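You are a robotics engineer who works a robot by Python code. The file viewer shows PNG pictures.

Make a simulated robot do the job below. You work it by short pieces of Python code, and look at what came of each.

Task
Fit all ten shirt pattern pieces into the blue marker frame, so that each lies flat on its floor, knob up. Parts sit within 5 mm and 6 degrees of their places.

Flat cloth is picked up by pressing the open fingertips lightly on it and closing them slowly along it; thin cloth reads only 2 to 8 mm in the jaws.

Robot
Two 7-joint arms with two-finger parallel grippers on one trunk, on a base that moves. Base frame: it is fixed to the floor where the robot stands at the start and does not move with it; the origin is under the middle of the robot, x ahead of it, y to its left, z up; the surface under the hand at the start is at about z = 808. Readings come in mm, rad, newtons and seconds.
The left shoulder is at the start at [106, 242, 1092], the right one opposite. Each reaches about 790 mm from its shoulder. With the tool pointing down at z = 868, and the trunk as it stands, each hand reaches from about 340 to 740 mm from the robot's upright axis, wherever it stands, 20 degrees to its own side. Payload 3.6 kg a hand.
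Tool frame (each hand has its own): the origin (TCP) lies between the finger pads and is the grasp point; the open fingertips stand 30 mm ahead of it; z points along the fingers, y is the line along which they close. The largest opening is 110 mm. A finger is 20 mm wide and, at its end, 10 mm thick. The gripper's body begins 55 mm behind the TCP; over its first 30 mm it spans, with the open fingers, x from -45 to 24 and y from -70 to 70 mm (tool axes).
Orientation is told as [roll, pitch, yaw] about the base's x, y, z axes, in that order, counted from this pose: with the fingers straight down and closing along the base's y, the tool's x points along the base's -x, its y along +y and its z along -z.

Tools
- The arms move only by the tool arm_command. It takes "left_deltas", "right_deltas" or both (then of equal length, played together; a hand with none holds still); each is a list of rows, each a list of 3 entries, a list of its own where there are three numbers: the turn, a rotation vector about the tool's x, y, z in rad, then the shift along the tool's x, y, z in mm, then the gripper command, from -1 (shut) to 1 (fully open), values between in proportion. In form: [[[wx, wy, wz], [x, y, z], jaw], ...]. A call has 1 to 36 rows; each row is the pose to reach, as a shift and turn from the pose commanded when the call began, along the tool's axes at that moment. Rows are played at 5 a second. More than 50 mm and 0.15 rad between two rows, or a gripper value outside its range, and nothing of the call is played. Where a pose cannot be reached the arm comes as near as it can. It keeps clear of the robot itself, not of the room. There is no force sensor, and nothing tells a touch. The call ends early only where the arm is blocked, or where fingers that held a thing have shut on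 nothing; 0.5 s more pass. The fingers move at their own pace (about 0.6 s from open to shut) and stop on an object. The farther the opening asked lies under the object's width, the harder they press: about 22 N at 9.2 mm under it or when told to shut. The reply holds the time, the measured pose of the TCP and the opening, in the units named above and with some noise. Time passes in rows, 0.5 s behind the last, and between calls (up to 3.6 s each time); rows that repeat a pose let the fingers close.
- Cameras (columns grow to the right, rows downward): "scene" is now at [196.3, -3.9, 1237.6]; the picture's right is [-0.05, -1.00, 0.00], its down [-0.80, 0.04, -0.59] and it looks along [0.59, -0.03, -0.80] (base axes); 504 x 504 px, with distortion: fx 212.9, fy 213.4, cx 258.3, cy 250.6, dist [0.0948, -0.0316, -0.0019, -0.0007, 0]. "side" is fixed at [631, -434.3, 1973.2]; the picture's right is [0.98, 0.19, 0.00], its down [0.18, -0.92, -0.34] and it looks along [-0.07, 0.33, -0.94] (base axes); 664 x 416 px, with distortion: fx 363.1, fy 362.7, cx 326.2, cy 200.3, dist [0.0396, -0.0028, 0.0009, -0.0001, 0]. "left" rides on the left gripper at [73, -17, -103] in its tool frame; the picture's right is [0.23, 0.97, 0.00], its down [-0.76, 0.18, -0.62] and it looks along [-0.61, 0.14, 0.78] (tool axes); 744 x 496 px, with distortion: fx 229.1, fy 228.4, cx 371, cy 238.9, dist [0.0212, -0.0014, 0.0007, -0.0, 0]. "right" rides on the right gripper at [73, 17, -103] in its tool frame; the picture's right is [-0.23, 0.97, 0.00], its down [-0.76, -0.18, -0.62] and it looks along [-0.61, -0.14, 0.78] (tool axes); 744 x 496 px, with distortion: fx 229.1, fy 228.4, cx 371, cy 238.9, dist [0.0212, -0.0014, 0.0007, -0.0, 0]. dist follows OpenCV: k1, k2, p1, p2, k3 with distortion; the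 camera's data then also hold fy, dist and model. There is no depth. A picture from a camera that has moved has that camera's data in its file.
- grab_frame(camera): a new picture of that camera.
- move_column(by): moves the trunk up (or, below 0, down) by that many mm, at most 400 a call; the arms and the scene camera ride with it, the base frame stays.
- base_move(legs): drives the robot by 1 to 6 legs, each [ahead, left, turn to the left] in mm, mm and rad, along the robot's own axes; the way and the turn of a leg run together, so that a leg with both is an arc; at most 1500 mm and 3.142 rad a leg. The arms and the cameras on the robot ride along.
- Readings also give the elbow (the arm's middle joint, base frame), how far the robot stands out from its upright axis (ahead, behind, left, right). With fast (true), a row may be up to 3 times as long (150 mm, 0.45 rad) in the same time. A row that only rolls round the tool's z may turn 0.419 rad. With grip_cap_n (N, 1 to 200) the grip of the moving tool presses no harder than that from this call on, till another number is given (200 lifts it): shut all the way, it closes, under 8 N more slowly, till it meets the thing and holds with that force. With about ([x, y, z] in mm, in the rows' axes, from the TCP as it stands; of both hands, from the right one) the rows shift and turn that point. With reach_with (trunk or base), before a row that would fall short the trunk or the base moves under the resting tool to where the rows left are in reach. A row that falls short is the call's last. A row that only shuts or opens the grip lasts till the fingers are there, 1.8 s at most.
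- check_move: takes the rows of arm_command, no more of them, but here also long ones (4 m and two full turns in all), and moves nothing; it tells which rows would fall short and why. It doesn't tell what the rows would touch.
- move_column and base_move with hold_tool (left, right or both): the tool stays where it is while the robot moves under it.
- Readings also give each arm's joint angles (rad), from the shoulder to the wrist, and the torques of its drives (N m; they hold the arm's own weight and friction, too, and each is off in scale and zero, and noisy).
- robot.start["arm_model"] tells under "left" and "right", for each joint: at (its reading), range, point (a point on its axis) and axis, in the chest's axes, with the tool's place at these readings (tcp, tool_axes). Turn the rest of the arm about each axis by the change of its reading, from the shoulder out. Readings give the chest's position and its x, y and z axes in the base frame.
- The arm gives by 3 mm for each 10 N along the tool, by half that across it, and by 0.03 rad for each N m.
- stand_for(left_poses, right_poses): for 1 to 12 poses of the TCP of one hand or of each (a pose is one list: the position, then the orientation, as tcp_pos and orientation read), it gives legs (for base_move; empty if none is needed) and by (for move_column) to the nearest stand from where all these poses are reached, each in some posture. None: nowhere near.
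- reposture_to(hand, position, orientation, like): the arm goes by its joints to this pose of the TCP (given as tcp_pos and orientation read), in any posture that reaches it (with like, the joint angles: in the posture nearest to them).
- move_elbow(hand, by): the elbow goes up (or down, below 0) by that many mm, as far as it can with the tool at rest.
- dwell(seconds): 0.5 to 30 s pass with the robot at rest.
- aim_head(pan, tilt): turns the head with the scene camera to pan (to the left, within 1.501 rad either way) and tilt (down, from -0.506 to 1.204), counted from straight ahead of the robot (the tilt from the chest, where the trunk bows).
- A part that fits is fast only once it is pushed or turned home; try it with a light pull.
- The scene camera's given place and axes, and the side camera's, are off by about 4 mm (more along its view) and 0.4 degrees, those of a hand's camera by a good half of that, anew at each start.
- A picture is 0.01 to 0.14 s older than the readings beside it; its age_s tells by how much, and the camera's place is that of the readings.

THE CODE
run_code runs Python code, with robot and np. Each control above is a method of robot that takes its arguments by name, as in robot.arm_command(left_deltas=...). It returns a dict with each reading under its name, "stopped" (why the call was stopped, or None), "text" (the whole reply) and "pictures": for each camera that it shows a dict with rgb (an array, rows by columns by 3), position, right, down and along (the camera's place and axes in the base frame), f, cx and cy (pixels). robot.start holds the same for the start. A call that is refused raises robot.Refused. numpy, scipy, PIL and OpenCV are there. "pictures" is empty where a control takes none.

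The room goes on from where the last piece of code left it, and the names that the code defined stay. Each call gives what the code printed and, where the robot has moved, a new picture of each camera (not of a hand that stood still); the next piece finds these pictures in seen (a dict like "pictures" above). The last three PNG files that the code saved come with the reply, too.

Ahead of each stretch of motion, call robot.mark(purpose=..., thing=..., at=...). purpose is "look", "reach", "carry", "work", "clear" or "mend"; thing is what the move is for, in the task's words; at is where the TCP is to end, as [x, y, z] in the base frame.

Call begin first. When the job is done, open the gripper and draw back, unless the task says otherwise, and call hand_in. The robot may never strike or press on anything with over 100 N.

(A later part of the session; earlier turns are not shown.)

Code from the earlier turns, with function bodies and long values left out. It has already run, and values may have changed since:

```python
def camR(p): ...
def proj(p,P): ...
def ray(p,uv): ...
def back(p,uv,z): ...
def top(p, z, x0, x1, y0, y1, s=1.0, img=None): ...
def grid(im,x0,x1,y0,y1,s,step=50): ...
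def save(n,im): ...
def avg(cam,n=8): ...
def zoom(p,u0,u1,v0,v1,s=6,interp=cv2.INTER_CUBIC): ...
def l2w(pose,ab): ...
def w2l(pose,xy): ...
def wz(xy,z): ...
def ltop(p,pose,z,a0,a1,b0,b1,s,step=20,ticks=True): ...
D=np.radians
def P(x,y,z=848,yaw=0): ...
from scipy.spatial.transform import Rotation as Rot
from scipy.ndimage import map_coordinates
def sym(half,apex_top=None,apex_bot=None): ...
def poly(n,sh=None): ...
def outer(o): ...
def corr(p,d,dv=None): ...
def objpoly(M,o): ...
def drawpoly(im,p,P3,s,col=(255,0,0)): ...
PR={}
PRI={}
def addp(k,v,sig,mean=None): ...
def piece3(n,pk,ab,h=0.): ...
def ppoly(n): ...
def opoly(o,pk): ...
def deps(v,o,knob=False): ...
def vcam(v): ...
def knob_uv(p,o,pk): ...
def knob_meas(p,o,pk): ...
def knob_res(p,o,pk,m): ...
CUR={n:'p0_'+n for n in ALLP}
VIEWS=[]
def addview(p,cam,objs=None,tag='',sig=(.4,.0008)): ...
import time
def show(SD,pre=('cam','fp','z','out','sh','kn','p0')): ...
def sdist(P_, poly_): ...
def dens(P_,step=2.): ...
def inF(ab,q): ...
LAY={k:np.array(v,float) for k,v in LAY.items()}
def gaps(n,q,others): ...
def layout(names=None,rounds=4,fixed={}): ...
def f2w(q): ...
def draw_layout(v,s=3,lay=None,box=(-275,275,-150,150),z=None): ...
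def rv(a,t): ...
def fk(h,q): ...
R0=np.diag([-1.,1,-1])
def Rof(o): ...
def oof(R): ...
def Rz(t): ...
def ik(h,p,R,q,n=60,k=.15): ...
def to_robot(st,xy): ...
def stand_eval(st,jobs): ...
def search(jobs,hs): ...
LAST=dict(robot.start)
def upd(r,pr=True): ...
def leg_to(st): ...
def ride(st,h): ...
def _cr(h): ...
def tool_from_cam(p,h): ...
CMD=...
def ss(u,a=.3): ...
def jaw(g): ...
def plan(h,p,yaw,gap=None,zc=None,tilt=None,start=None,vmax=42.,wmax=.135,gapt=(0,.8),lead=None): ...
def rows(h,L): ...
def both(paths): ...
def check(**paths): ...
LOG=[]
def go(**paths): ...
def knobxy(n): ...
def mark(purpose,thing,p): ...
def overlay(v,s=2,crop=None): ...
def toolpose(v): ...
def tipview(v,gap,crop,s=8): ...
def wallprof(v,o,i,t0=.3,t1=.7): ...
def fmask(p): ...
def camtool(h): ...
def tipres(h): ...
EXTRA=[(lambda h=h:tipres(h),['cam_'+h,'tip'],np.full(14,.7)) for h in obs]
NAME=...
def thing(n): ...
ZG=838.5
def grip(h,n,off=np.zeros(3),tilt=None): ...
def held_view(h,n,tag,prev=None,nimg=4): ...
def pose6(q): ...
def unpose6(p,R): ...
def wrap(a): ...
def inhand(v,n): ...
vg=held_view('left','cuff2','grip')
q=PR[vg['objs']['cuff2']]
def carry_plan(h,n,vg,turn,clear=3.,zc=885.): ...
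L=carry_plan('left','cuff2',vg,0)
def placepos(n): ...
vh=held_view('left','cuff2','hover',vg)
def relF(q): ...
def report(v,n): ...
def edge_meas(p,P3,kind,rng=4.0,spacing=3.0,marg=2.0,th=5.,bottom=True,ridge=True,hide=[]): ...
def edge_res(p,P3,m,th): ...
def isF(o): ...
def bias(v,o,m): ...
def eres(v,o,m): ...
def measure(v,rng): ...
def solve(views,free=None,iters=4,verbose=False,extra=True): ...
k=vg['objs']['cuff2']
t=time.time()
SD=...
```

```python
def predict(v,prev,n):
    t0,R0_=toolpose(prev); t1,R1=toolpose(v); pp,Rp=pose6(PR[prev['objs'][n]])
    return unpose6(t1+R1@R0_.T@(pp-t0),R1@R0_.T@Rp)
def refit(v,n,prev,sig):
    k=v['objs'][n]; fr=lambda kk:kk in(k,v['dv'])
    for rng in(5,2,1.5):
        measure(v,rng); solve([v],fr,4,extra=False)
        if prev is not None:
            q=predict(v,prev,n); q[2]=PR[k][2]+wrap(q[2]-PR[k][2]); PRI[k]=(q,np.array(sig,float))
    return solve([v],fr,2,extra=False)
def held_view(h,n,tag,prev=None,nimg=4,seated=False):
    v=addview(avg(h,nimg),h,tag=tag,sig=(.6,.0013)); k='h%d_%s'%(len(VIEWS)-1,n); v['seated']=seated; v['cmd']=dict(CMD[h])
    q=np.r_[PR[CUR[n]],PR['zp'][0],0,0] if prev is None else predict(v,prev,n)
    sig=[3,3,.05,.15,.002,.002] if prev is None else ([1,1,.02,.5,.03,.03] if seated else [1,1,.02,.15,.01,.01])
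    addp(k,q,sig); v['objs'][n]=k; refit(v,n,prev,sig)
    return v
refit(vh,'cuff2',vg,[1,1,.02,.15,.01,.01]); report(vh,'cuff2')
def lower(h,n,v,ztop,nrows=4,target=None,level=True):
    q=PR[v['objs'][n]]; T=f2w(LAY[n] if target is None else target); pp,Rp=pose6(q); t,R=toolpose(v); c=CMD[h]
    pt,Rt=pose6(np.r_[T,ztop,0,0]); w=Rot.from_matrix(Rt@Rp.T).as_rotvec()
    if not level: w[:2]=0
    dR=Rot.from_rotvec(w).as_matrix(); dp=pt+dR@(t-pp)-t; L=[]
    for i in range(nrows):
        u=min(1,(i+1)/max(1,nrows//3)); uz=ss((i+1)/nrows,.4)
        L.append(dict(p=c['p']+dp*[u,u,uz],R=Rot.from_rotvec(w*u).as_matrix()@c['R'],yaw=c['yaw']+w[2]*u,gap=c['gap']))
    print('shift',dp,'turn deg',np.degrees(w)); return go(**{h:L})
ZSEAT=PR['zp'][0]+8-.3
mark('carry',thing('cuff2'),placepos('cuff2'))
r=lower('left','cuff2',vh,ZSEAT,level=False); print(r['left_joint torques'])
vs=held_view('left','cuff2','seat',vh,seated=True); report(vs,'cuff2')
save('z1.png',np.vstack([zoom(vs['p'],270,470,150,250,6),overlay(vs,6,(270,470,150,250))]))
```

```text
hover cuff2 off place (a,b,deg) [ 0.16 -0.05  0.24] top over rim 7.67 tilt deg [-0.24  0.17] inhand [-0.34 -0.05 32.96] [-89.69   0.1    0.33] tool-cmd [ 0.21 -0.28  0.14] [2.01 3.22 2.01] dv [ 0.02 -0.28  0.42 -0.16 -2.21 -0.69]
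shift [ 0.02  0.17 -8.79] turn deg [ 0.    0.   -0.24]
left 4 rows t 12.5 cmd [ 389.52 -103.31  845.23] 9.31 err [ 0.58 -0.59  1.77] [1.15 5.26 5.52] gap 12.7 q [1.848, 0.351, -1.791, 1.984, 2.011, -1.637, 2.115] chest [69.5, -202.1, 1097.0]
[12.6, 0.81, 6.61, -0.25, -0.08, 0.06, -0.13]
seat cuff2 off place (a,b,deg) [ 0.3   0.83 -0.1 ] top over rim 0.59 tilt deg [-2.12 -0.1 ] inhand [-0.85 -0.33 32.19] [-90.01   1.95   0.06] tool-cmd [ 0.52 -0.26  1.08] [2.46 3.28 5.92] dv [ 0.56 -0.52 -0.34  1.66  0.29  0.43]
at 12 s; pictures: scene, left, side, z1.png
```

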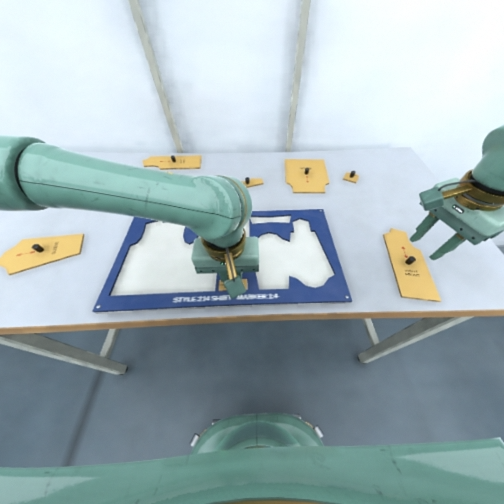

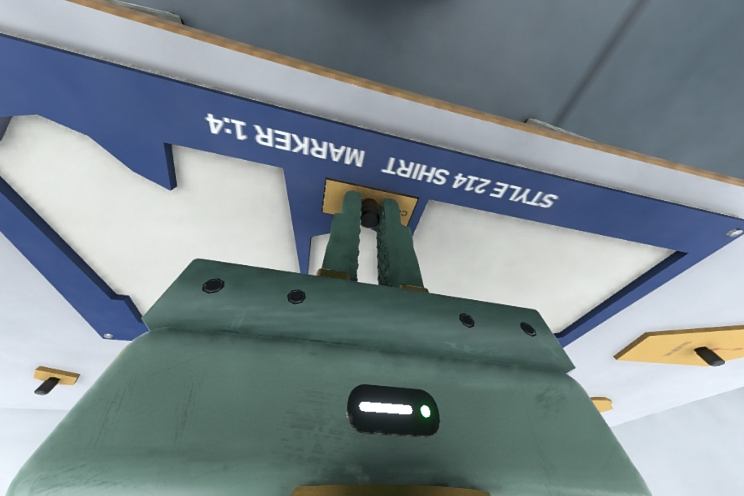

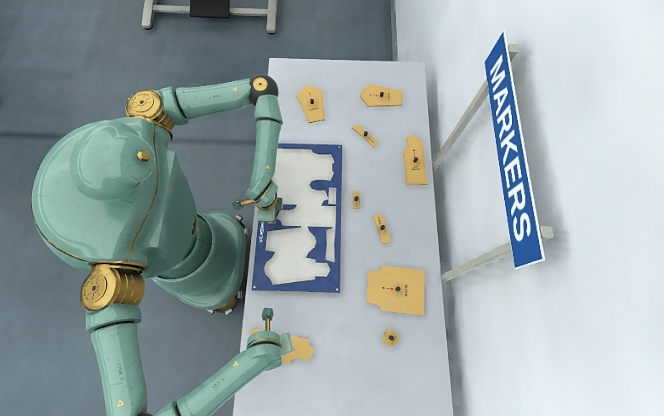

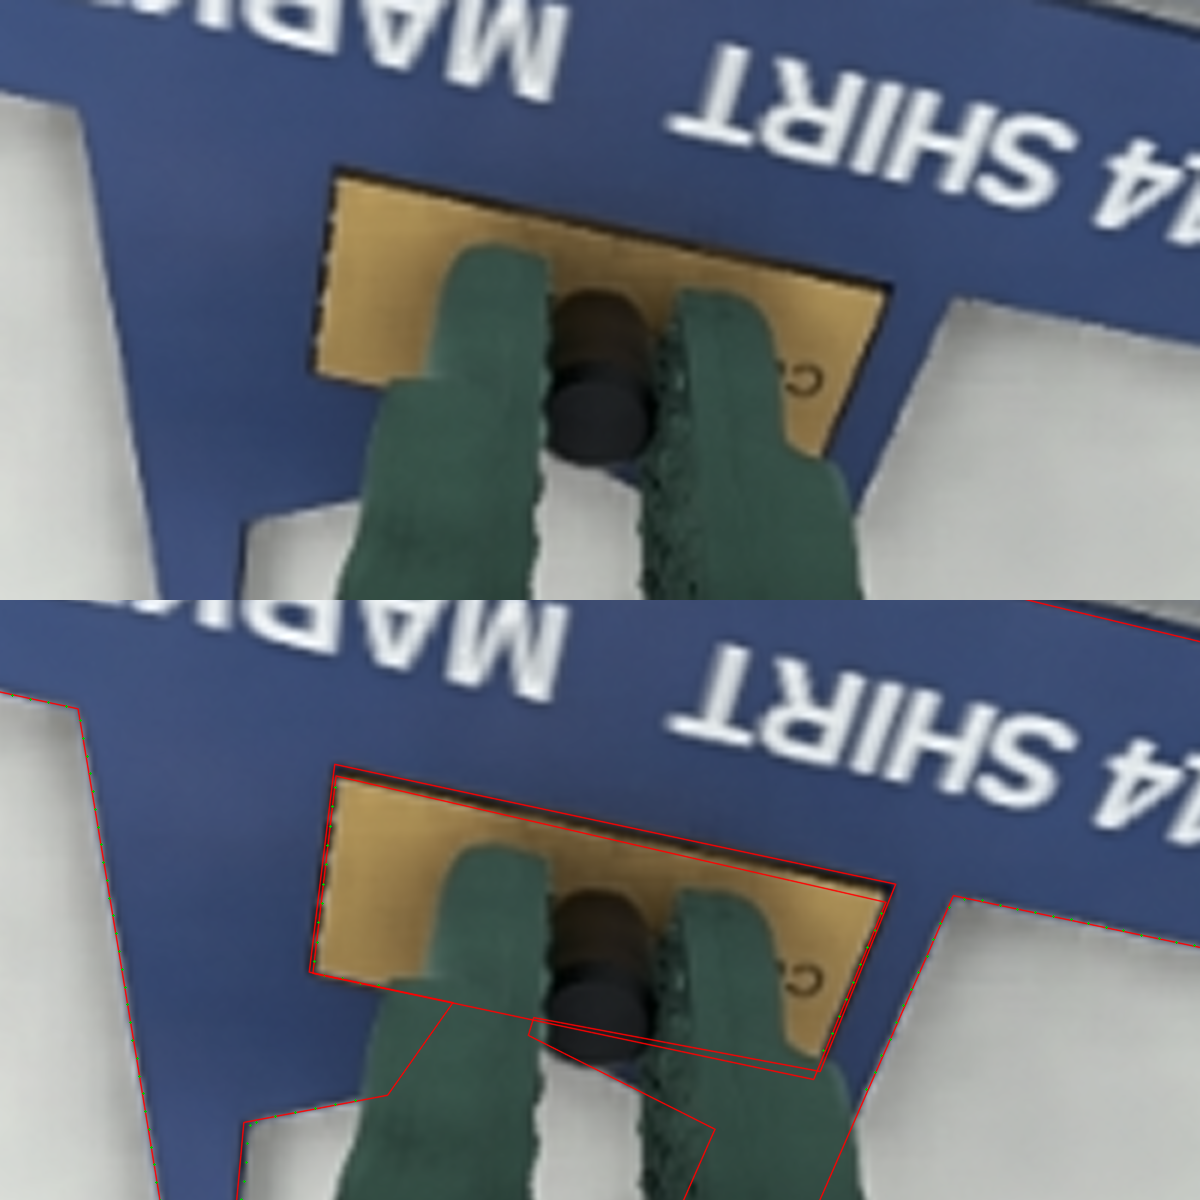

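```python
def top_meas(p,P3,kind,rng=2.0,spacing=3.0,marg=2.0,hide=[]):
    """top edges of things that lie flush in the frame: bright top against a dark gap or another colour"""
    img=p['rgb']; n=len(P3); E=[];T=[]; ts=np.linspace(0,1,60)
    UV=proj(p,P3[:,None]+(np.roll(P3,-1,0)-P3)[:,None]*ts[None,:,None])
    for i in range(n):
        seg=np.linalg.norm(np.diff(UV[i],axis=0),axis=1); seg=np.nan_to_num(np.minimum(seg,60)); cum=np.r_[0,np.cumsum(seg)]; L=cum[-1]
        if L<2*marg+0.3: continue
        k=max(1,int((L-2*marg)/spacing)+1); s_=np.linspace(marg,L-marg,k) if k>1 else np.array([L/2])
        T+=list(np.interp(s_,cum,ts)); E+=[i]*k
    if not E: return np.zeros((0,6))
    E=np.array(E);T=np.array(T); a=P3[E]; b=P3[(E+1)%n]; X=a+(b-a)*T[:,None]
    d=(b-a)/np.linalg.norm(b-a,axis=1,keepdims=True); no=np.stack([d[:,1],-d[:,0],0*d[:,0]],-1)
    uv=proj(p,X); ut=proj(p,X+d*.2)-uv; un=proj(p,X+no*.2)-uv
    ut/=np.linalg.norm(ut,axis=1,keepdims=True); N=np.stack([ut[:,1],-ut[:,0]],-1); N*=np.sign((N*un).sum(1))[:,None]
    H,W=img.shape[:2]; out=[]; s=np.arange(-rng-3,rng+3.51,0.25)
    ok=np.isfinite(uv).all(1)&(uv[:,0]>6)&(uv[:,0]<W-7)&(uv[:,1]>6)&(uv[:,1]<H-7)
    for hp in hide:
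        if np.isfinite(hp).all(): ok&=(sdist(np.nan_to_num(uv),hp)>3)
    idx=np.where(ok)[0]
    if len(idx)==0: return np.zeros((0,6))
    pr=0
    for o in(-0.9,0,0.9):
        pts=uv[idx,None,:]+s[None,:,None]*N[idx,None,:]+o*ut[idx,None,:]
        pr=pr+np.stack([map_coordinates(img[...,c],[pts[...,1],pts[...,0]],order=1,mode='nearest') for c in range(3)],-1)/3
    for j,c in zip(idx,pr):
        y=c[:,0]-c[:,2]; g=np.r_[np.zeros(3),y[:-6]-y[6:],np.zeros(3)]*(np.abs(s)<=rng); k=int(np.argmax(g))
        if k<8 or k+11>len(s): continue
        ct=c[k-7:k-4].mean(0); hi=ct[0]-ct[2]
        if hi/ct.sum()<.13 or ct[0]<100: continue
        cb=c[k+6:k+10].mean(0)
        if cb[1]-cb[0]>0.05*cb.sum() and cb[1]>cb[2]-3: continue
        lo=y[k:k+7].min()
        if lo>.35*hi: continue
        lo=np.clip(lo,-15,15); f=(y-lo)/(hi-lo); cr=np.where((f[:-1]>=.5)&(f[1:]<.5))[0]; cr=cr[np.abs(cr-k)<=4]
        if len(cr)==0: continue
        m=cr[0]; s0=s[m]+.25*(f[m]-.5)/(f[m]-f[m+1]); out.append([E[j],T[j],*(uv[j]+s0*N[j]),0,cb.sum()])
    return np.array(out).reshape(-1,6)
def measure(v,rng):
    p=vcam(v); v['m']={}; v['k']={}
    held=[(o,proj(p,piece3(o,pk,dens(ppoly(o),10),hh))) for o,pk in v['objs'].items() if pk and pk[0]=='h' for hh in(0,-5.)]
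    inside=[o for o,pk in v['objs'].items() if pk and (pk.startswith('p1') or (pk[0]=='h' and v.get('seated')))]
    OP=PR['open'].reshape(-1,2)
    def fpts(Q,m): E=m[:,0].astype(int); return Q[E]+(Q[(E+1)%len(Q)]-Q[E])*m[:,1:2]
    def near(X,o):
        r=np.zeros(len(X),bool) if o=='open' else sdist(X,OP)>-3
        for n in inside:
            if n!=o: r|=sdist(X,inF(ppoly(n),LAY[n]))<3
        return r
    for o,pk in v['objs'].items():
        if pk is None: continue
        P3,k=opoly(o,pk); hide=[hp for oo,hp in held if oo!=o]
        m=edge_meas(p,P3,k,rng,th=PR['th'][isF(o)],bottom=o!='out',hide=hide)
        if o=='open' and len(m): m=m[~near(fpts(OP[::-1],m),o)]
        if o in inside:
            Q=inF(ppoly(o),LAY[o]); m2=top_meas(p,P3,k,rng,hide=hide)
            m=np.vstack([m[~near(fpts(Q,m),o)],m2[near(fpts(Q,m2),o)]])
        if len(m)>=3: v['m'][o]=m
        if k=='y' and pk.startswith('p0') and len(m)>=3:
            km=knob_meas(p,o,pk)
            if km is not None and np.abs(knob_res(p,o,pk,km)).max()<rng+1.5: v['k'][o]=km
def report(v,n):
    q=PR[v['objs'][n]]; e=relF(q)-LAY[n]; e[2]=np.degrees(wrap(e[2])); h=v['cam']; c=v.get('cmd',CMD[h])
    print(v['tag'],n,'off (a,b,deg)',e,'top over rim %.2f'%(q[3]-PR['zf'][0]),'tilt',np.degrees(q[4:]),'| inhand',inhand(v,n)[0],np.degrees(Rot.from_matrix(R0@inhand(v,n)[1]).as_euler('ZYX')),'| tool-cmd',toolpose(v)[0]-c['p'],Rot.from_matrix(toolpose(v)[1]@c['R'].T).as_rotvec()*1000)
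print(refit(vs,'cuff2',vh,[1,1,.02,.5,.03,.03])); report(vs,'cuff2')
save('z1.png',np.vstack([zoom(vh['p'],270,470,150,250,6),overlay(vs,6,(270,470,150,250))]))
```

```text
{'dv12': array([0.05, 0.07, 0.06, 0.  , 0.  , 0.  ]), 'h12_cuff2': array([0.21, 0.11, 0.01, 0.3 , 0.01, 0.01])}
seat cuff2 off (a,b,deg) [ 0.1  -0.13  0.14] top over rim 0.55 tilt [-0.5   1.67] | inhand [ 0.11 -0.14 32.23] [-89.76   0.33   1.83] | tool-cmd [ 0.52 -0.26  1.08] [2.46 3.28 5.92]
at 12 s; pictures: z1.png
```

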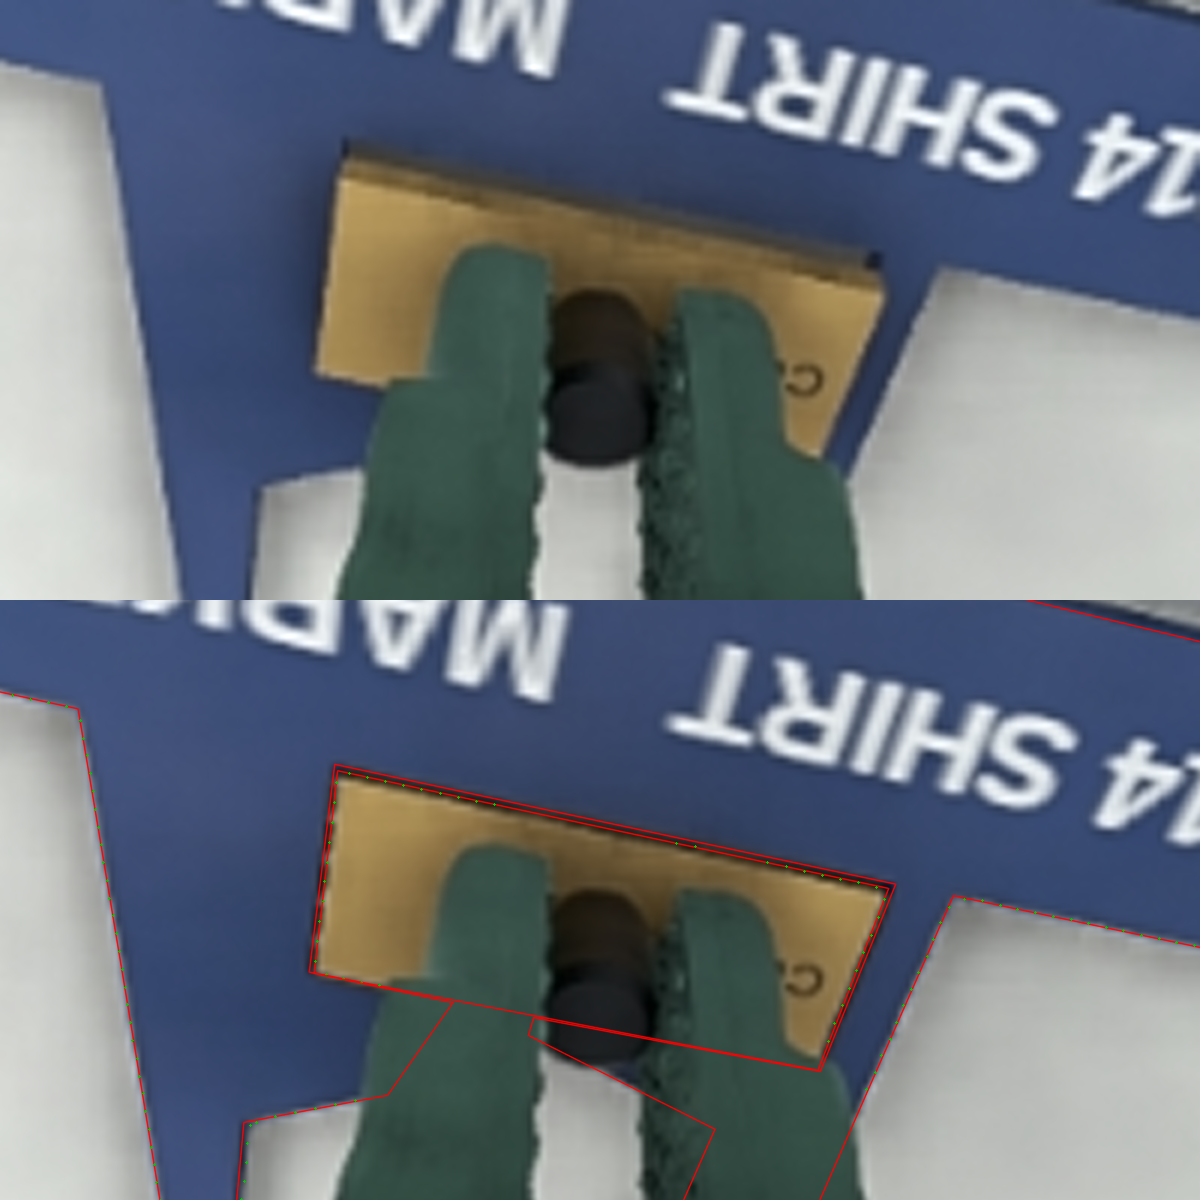

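```python
for c in('scene','side','left','right'):
    k='bias_'+c; addp(k,np.r_[PR[k],0],.25,np.zeros(7))
_top_meas=top_meas
def top_meas(*a,**k):
    m=_top_meas(*a,**k); m[:,5]=-99; return m
def bias(v,o,m): return PR['bias_'+v['cam']][np.where(m[:,5]==-99,6,3*isF(o)+m[:,4].astype(int))]
addp('zq',[813.3],.5); ZSEAT=813.0
def release(h,n,v,z=885.,gap=36.):
    c=dict(CMD[h],gap=26.); L=[c]+plan(h,np.r_[c['p'][:2],z],c['yaw'],gap=gap,start=c)
    mark('clear',thing(n),L[-1]['p']); go(**{h:L})
    addp('p1_'+n,PR[v['objs'][n]][:3],[1,1,.02]); CUR[n]='p1_'+n
def look(h,tag,nimg=4):
    v=addview(avg(h,nimg),h,tag=tag,sig=(.6,.0013))
    if h in CMD: v['cmd']=dict(CMD[h])
    for rng in(5,2):
        measure(v,rng); solve(VIEWS,lambda k:k==v['dv'] or k.startswith(('p0','p1')),4)
    if h in CMD: print(tag,'tool-cmd',toolpose(v)[0]-CMD[h]['p'],Rot.from_matrix(toolpose(v)[1]@CMD[h]['R'].T).as_rotvec()*1000)
    return v
def refine(remeasure=None):
    for v in (remeasure or VIEWS): measure(v,1.5)
    return solve(VIEWS,None,3,True)
def approach(h,n,yaw,z=872.,zc=None,**other):
    L=plan(h,np.r_[knobxy(n),z],yaw,gap=36,zc=zc); mark('reach',thing(n),np.r_[knobxy(n),ZG]); go(**{h:L},**other)
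    return look(h,'pre_'+n)
release('left','cuff2',vs)
vp=approach('left','slA',PR['p0_slA'][2]-np.pi/2)
vsn=look('scene','s')
SD=refine(); show(SD,('cam','fp','z','p1','p0_slA','sh_sl','kn_sl','bias_left','th'))
print(relF(PR['p1_cuff2'])-LAY['cuff2'])
save('z1.png',overlay(vp,3,(120,620,20,320))); save('z2.png',zoom(vsn['p'],170,300,240,320,8))
```

```text
left 5 rows t 14.1 cmd [ 389.52 -103.31  885.  ] 9.31 err [ 1.08 -0.69 -0.3 ] [ 1.79 -4.77 -1.47] gap 34.9 q [1.925, 0.358, -1.744, 2.007, 2.119, -1.686, 2.128] chest [69.8, -201.5, 1096.8]
left 16 rows t 17.7 cmd [426.48 360.53 872.  ] 24.96 err [-1.28  1.37  0.3 ] [ 1.88  3.07 -5.56] gap 34.9 q [1.78, 1.182, -1.623, 1.386, 2.135, -1.799, 1.018] chest [69.5, -201.2, 1097.1]
pre_slA tool-cmd [-0.93  0.57  0.39] [ 2.17  2.27 -4.5 ]
n 11370 mad 0.103
bias_left [-0.14  0.01  0.01 -0.03 -0.06 -0.01  0.11] +- 
cam_left [ 0.79 -2.79 -3.14 -1.79  3.25  0.59] +- [0.21 0.3  0.44 0.6  0.66 0.72]
cam_right [ 2.21 -0.01  4.91 -2.35 -4.4  -3.75] +- [0.21 0.33 0.46 1.02 0.96 0.93]
cam_scene [ 0.95  0.03  3.95 -1.75 -0.74 -5.88] +- [0.47 0.48 0.53 0.8  0.85 0.85]
cam_side [ 2.77 -0.04 -2.88 -0.07  5.77 -4.14] +- [2.15 1.85 1.16 1.38 1.71 1.  ]
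fp [479.64 -76.66   9.72] +- [0.34 0.24 0.04]
kn_sleeve [0.   0.55] +- [0.01 0.87]
p0_slA [426.84 360.06 114.93] +- [0.57 0.85 0.08]
p1_cuff2 [ 389.92 -103.62    9.9 ] +- [0.53 0.56 0.94]
sh_sleeve [ 31.56 -80.25  51.43  50.97  33.75  59.86  18.56  76.91  82.74] +- 
th [4.46 5.84] +- [0.11 0.08]
zf [813.47] +- [0.34]
zp [804.58] +- [0.34]
zq [813.3] +- [0.49]
[0.17 0.01 0.  ]
at 18 s; pictures: scene, left, side, z1.png, z2.png
```

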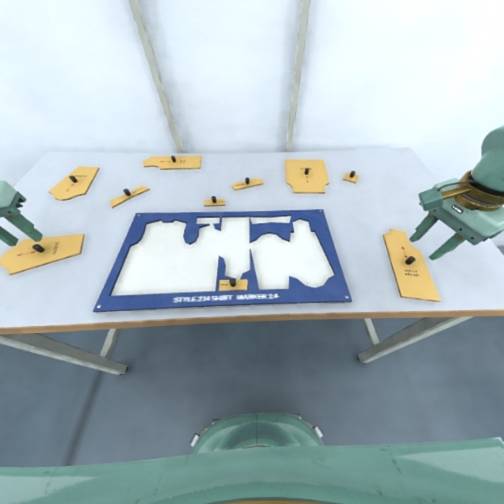

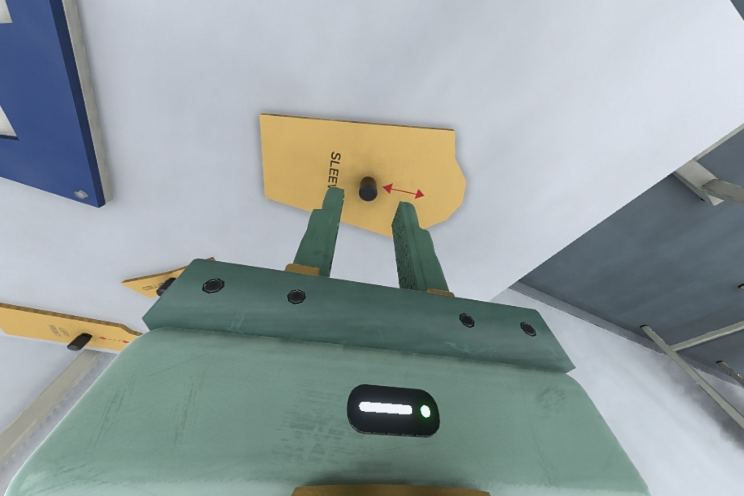

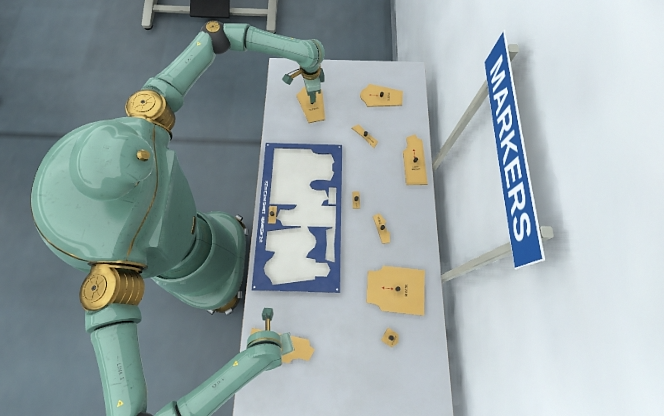

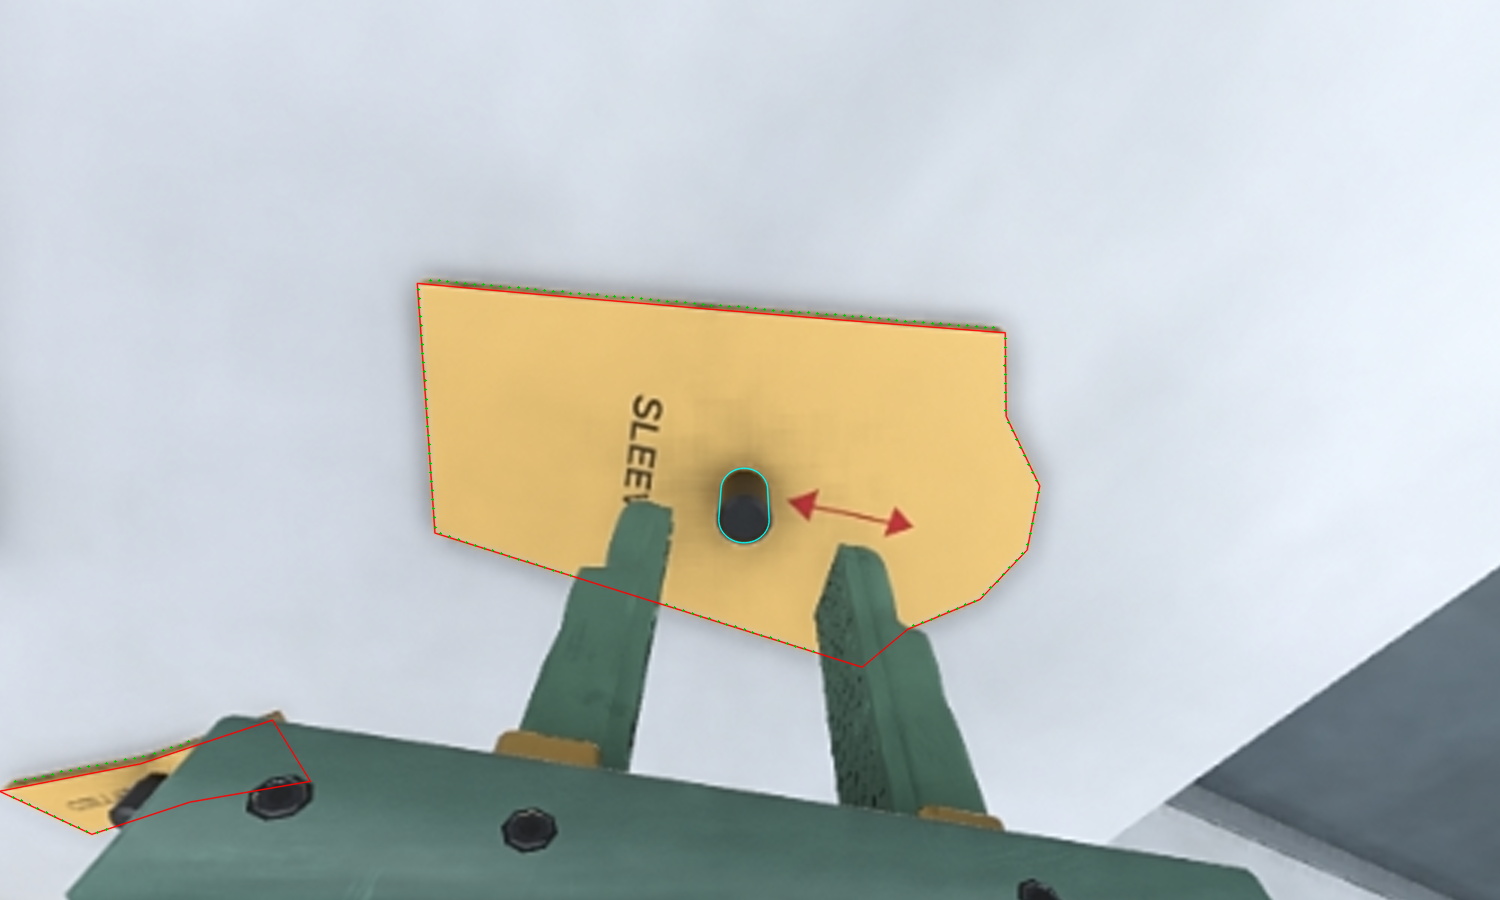

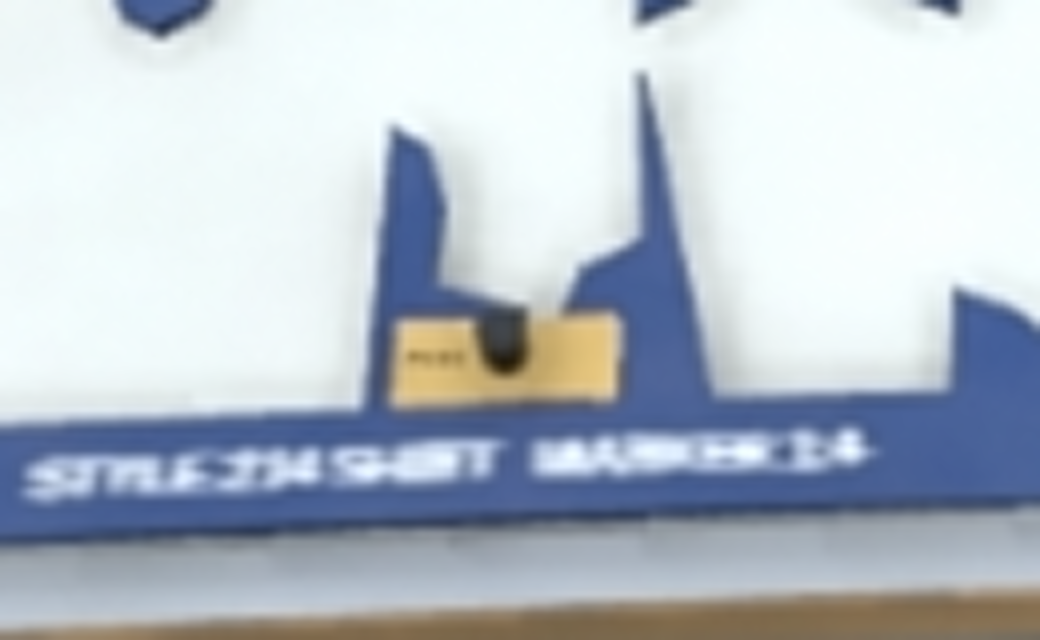

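```python
QS=[[1.82,1.559,-1.669,2.072,2.089,-1.794,0.768],[2.077,1.258,-1.92,1.972,-2.075,1.751,-1.754],[1.744,1.543,-1.712,2.053,1.974,-1.656,0.71],[1.868,0.351,-1.782,1.99,2.035,-1.646,2.121],[1.848,0.351,-1.791,1.984,2.011,-1.637,2.115],[1.925,0.358,-1.744,2.007,2.119,-1.686,2.128],[1.78,1.182,-1.623,1.386,2.135,-1.799,1.018]]
def werr(h,q,eo): return np.linalg.solve(Rz(LAST['robot x, y, heading'][2])@fk(h,np.array(q))[3][4:].T,eo)*1000
for (h,c,e,eo),q in zip(LOG,QS): print(h,e,werr(h,q,eo),q[4:])
def go(**paths):
    paths=both(paths); r=robot.arm_command(**{h+'_deltas':rows(h,L) for h,L in paths.items()}); upd(r,False)
    for h,L in paths.items():
        CMD[h]=dict(L[-1]); e=np.array(r[h+'_tcp_pos'])-CMD[h]['p']; eo=Rot.from_matrix(Rof(r[h+'_orientation'])@CMD[h]['R'].T).as_rotvec()
        LOG.append((h,dict(CMD[h]),e,eo)); QS.append(r[h+'_joint angles'])
        print(h,len(L),'rows t',r['time'],'cmd',CMD[h]['p'],round(np.degrees(CMD[h]['yaw']),2),'err',e,eo*1000,'wrist',werr(h,QS[-1],eo),'gap',r[h+'_finger_gap'],'\n    q',r[h+'_joint angles'],'tau',r[h+'_joint torques'],'chest',r['chest position'])
    if r['stopped']: print('STOPPED',r['stopped'],r['text']); raise RuntimeError('stopped')
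    return r
def toff(v): return toolpose(v)[0]-v['cmd']['p']
grip('left','slA',toff(vp)*[.5,.5,0])
vg=held_view('left','slA','grip'); report(vg,'slA')
L=carry_plan('left','slA',vg,D(-105)); check(left=L);
```

```text
left [ 0.03 -0.4   0.4 ] [ 0.92  3.51 -2.52] [2.089, -1.794, 0.768]
right [0.59 1.61 0.5 ] [-3.16  5.99  0.18] [-2.075, 1.751, -1.754]
left [-0.06  0.26  0.4 ] [ 1.87  2.13 -0.1 ] [1.974, -1.656, 0.71]
left [-0.4  -0.92  0.78] [ 6.15 -2.27  1.35] [2.035, -1.646, 2.121]
left [ 0.58 -0.59  1.77] [ 6.15 -2.27  5.42] [2.011, -1.637, 2.115]
left [ 1.08 -0.69 -0.3 ] [-4.31 -1.64  0.06] [2.119, -1.686, 2.128]
left [-1.28  1.37  0.3 ] [ 0.14 -4.25 -3.44] [2.135, -1.799, 1.018]
left 5 rows t 19.4 cmd [427.07 360.28 838.5 ] 24.96 err [-0.27  0.72 -0.2 ] [-0.85  1.81  3.44] wrist [ 1.92 -2.38  4.33] gap 12.8 
    q [1.702, 1.168, -1.623, 1.365, 2.075, -1.693, 0.972] tau [12.78, 1.3, 6.83, 0.06, 0.07, 0.0, -0.02] chest [69.7, -201.2, 1097.1]
grip slA off (a,b,deg) [-539.93   47.18  105.13] top over rim -8.84 tilt [-0.04 -0.04] | inhand [ 0.33 -0.61 33.3 ] [-0.22  0.08 -0.01] | tool-cmd [-0.09  0.74 -0.58] [-0.25 -0.99  2.13]
20 rows: every row is in reach
at 19 s; pictures: scene, left, side
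```

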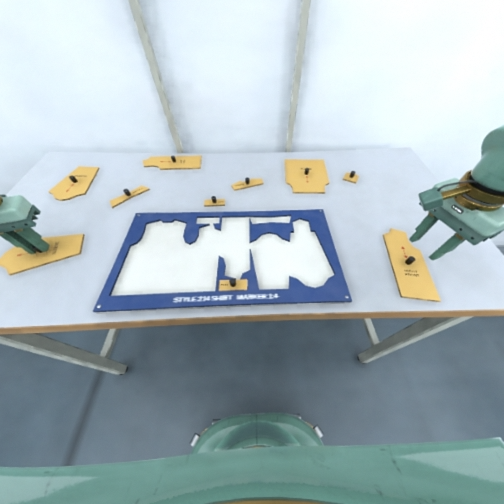

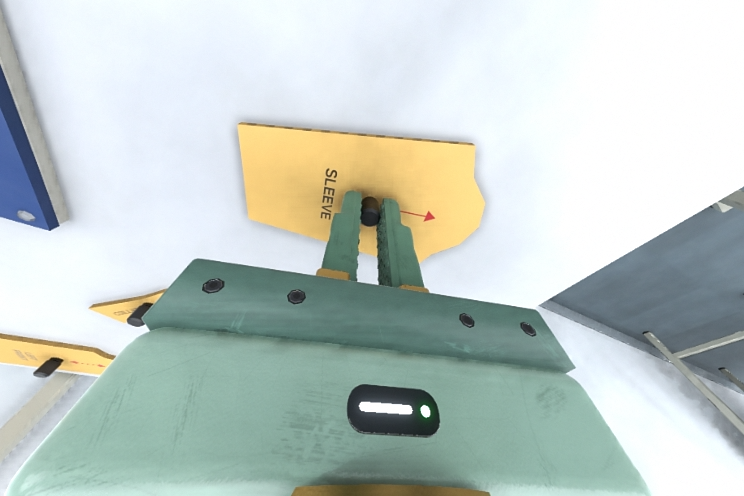

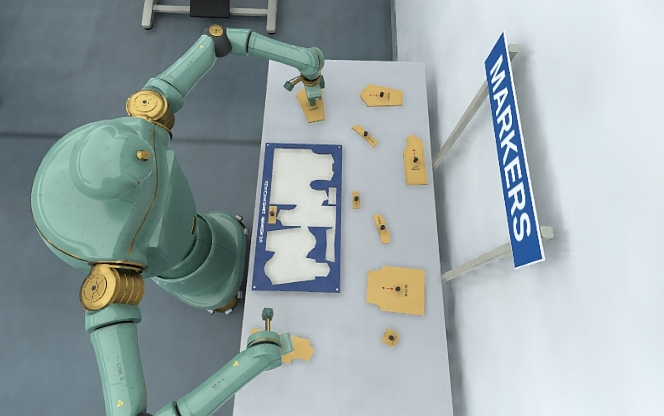

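```python
def carry(h,n,vg,L,**other):
    mark('carry',thing(n),placepos(n)); go(**{h:L},**other); CUR[n]=None
    vh=held_view(h,n,'hover',vg); report(vh,n)
    refine(VIEWS[-3:]); refit(vg,n,None,None); refit(vh,n,vg,[1,1,.02,.15,.01,.01])
    return vh
def placed(): return {n:relF(PR[k]) for n,k in CUR.items() if k and k.startswith('p1')}
def gapnow(v,n):
    q=relF(PR[v['objs'][n]]); print('gaps now',{k:round(float(g.min()),2) for k,g in gaps(n,q,placed()).items() if g.min()<5})
vh=carry('left','slA',vg,L)
layout(rounds=2); report(vg,'slA'); report(vh,'slA'); gapnow(vh,'slA')
save('z1.png',overlay(vh,2,(0,744,0,400)))
```

```text
left 20 rows t 23.9 cmd [ 472.31 -180.01  854.77] -80.18 err [ 1.59 -0.89 -0.77] [-1.15  0.82 -4.62] wrist [ 0.57  1.16 -5.21] gap 12.8 
    q [1.688, 0.056, -1.571, 1.48, 2.053, -1.887, 0.445] tau [15.66, -0.15, 6.91, 0.65, 0.05, 0.07, -0.01] chest [69.9, -201.5, 1096.7]
hover slA off (a,b,deg) [-0.42  0.92 -0.41] top over rim 7.89 tilt [ 0.18 -0.08] | inhand [ 0.54 -0.61 33.21] [-0.24 -0.14 -0.01] | tool-cmd [ 0.88  0.35 -0.2 ] [-0.91  0.99 -4.61]
n 12809 mad 0.103
back [-171.68  -22.92] {'frame': np.float64(0.5), 'yoke': np.float64(0.5), 'lf': np.float64(0.9)}
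yoke [-171.68   91.67] {'frame': np.float64(0.3), 'back': np.float64(0.5)}
lf [-62.64 -15.7 ] {'frame': np.float64(0.3), 'back': np.float64(0.9), 'rf': np.float64(0.7), 'cuff1': np.float64(0.8)}
rf [12.49 29.64] {'frame': np.float64(0.0), 'lf': np.float64(0.7), 'cuff2': np.float64(0.9), 'slA': np.float64(1.1), 'collar': np.float64(1.0)}
cuff1 [-63.67 106.85] {'frame': np.float64(0.5), 'lf': np.float64(1.1)}
cuff2 [ 11.31 -92.96] {'frame': np.float64(0.4), 'rf': np.float64(1.1)}
slA [100.35 -25.41] {'frame': np.float64(0.6), 'rf': np.float64(1.0), 'slB': np.float64(0.9)}
slB [189.12 -22.51] {'frame': np.float64(0.4), 'slA': np.float64(0.9), 'pocket': np.float64(1.0)}
collar [107.24 104.49] {'frame': np.float64(0.5), 'rf': np.float64(1.0)}
pocket [189.46  79.8 ] {'frame': np.float64(0.7), 'slB': np.float64(1.0)}
grip slA off (a,b,deg) [-539.87   47.36  105.15] top over rim -8.86 tilt [-0.03 -0.04] | inhand [ 0.33 -0.76 33.29] [-0.23  0.08 -0.  ] | tool-cmd [ 0.06  0.87 -0.57] [-0.26 -0.94  2.38]
hover slA off (a,b,deg) [-0.36  1.05 -0.41] top over rim 7.73 tilt [ 0.19 -0.07] | inhand [ 0.55 -0.77 33.21] [-0.24 -0.15  0.  ] | tool-cmd [ 1.18  0.33 -0.33] [-0.9   1.13 -4.74]
gaps now {'frame': -0.56}
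at 24 s; pictures: scene, left, side, z1.png
```

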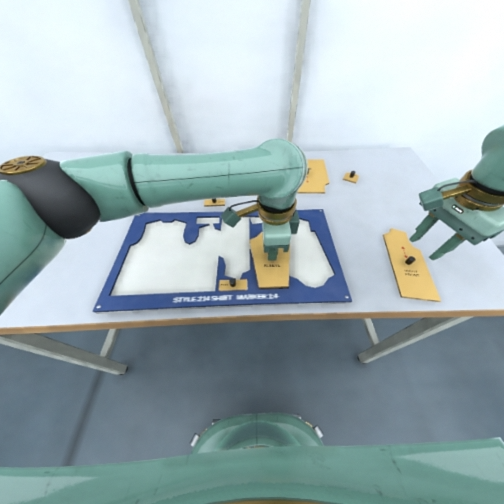

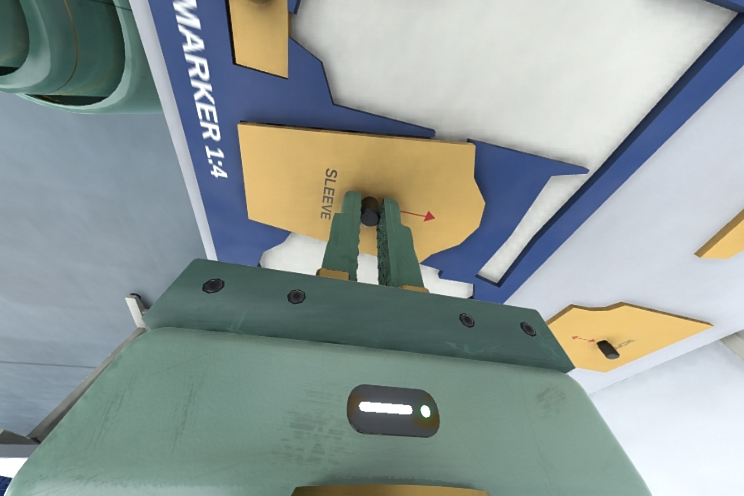

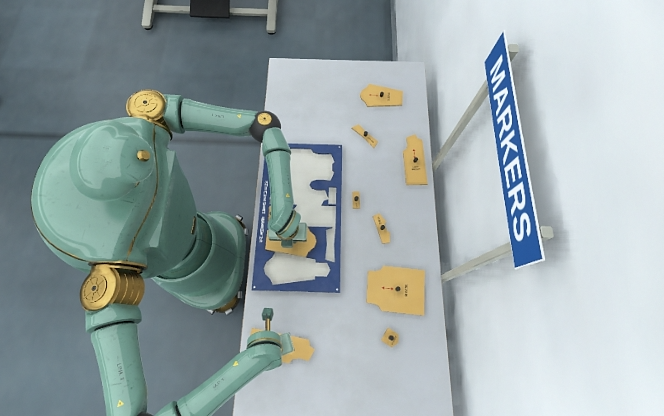

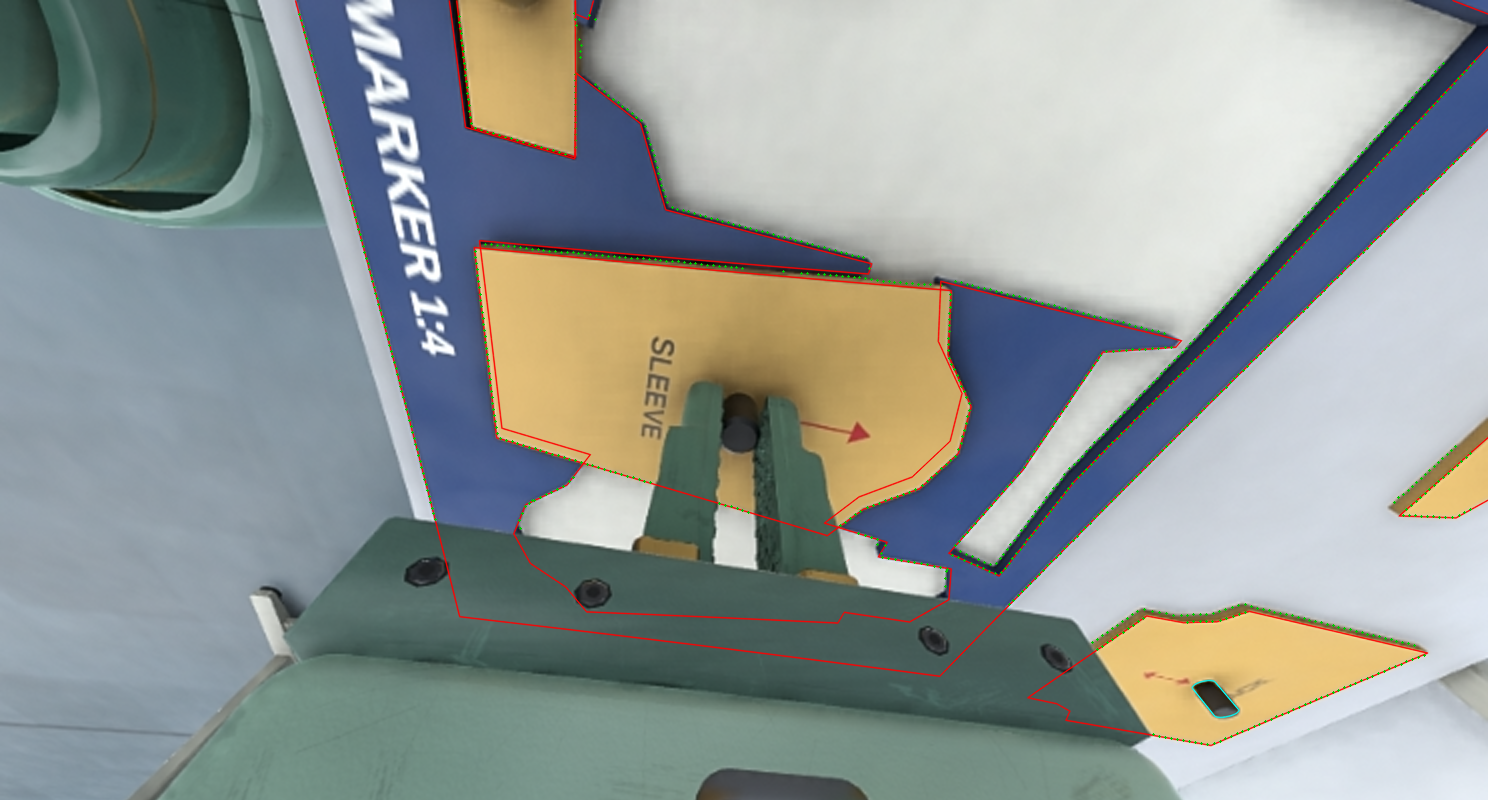

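```python
def mingap(v,n):
    q=relF(PR[v['objs'][n]]); return min(g.min() for g in gaps(n,q,placed()).values())
def offs(v,n,target=None):
    e=relF(PR[v['objs'][n]])-(LAY[n] if target is None else target); e[2]=wrap(e[2]); return np.linalg.norm(e[:2])+abs(e[2])*np.linalg.norm(ppoly(n),axis=1).max()
mark('carry',thing('slA'),placepos('slA'))
lower('left','slA',vh,PR['zf'][0]+6.2,nrows=2,level=False)
v2=held_view('left','slA','rim',vh); report(v2,'slA'); gapnow(v2,'slA'); print(offs(v2,'slA'))
if offs(v2,'slA')<.7:
    lower('left','slA',v2,ZSEAT,nrows=3,level=False)
    vs=held_view('left','slA','seat',v2,seated=True); report(vs,'slA')
    save('z1.png',zoom(vs['p'],200,520,90,290,4))
```

```text
shift [-0.97 -0.52 -1.53] turn deg [0.   0.   0.41]
left 2 rows t 24.4 cmd [ 471.34 -180.53  853.23] -79.77 err [-0.14 -0.27  0.97] [-2.32  1.61 -1.81] wrist [ 1.09  2.38 -3.03] gap 12.8 
    q [1.689, 0.056, -1.574, 1.487, 2.051, -1.883, 0.457] tau [15.14, 0.05, 6.82, 0.73, -0.03, 0.09, -0.01] chest [69.9, -201.5, 1096.7]
rim slA off (a,b,deg) [-0.15 -0.45  0.1 ] top over rim 7.29 tilt [ 0.24 -0.11] | inhand [ 0.58 -0.77 33.21] [-0.25 -0.19 -0.  ] | tool-cmd [0.73 0.39 0.75] [-1.33  1.59 -2.97]
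gaps now {'frame': 0.14}
0.6199336073377083
shift [ 0.47 -0.07 -7.78] turn deg [ 0.   0.  -0.1]
left 3 rows t 25.3 cmd [ 471.81 -180.61  845.45] -79.86 err [-0.81 -1.19  2.35] [-2.32  1.62 -0.15] wrist [ 1.12  2.36 -1.36] gap 12.8 
    q [1.674, 0.054, -1.578, 1.48, 2.032, -1.873, 0.45] tau [15.14, -0.43, 6.62, 1.02, 0.24, 0.18, -0.07] chest [70.0, -201.5, 1096.7]
seat slA off (a,b,deg) [ 0.41 -0.66 -0.08] top over rim -0.34 tilt [ 0.32 -0.14] | inhand [ 0.71 -0.7  33.13] [-0.41 -0.29 -0.07] | tool-cmd [ 0.09 -0.28  0.84] [-0.69  1.16 -1.49]
at 25 s; pictures: scene, left, side, z1.png
```

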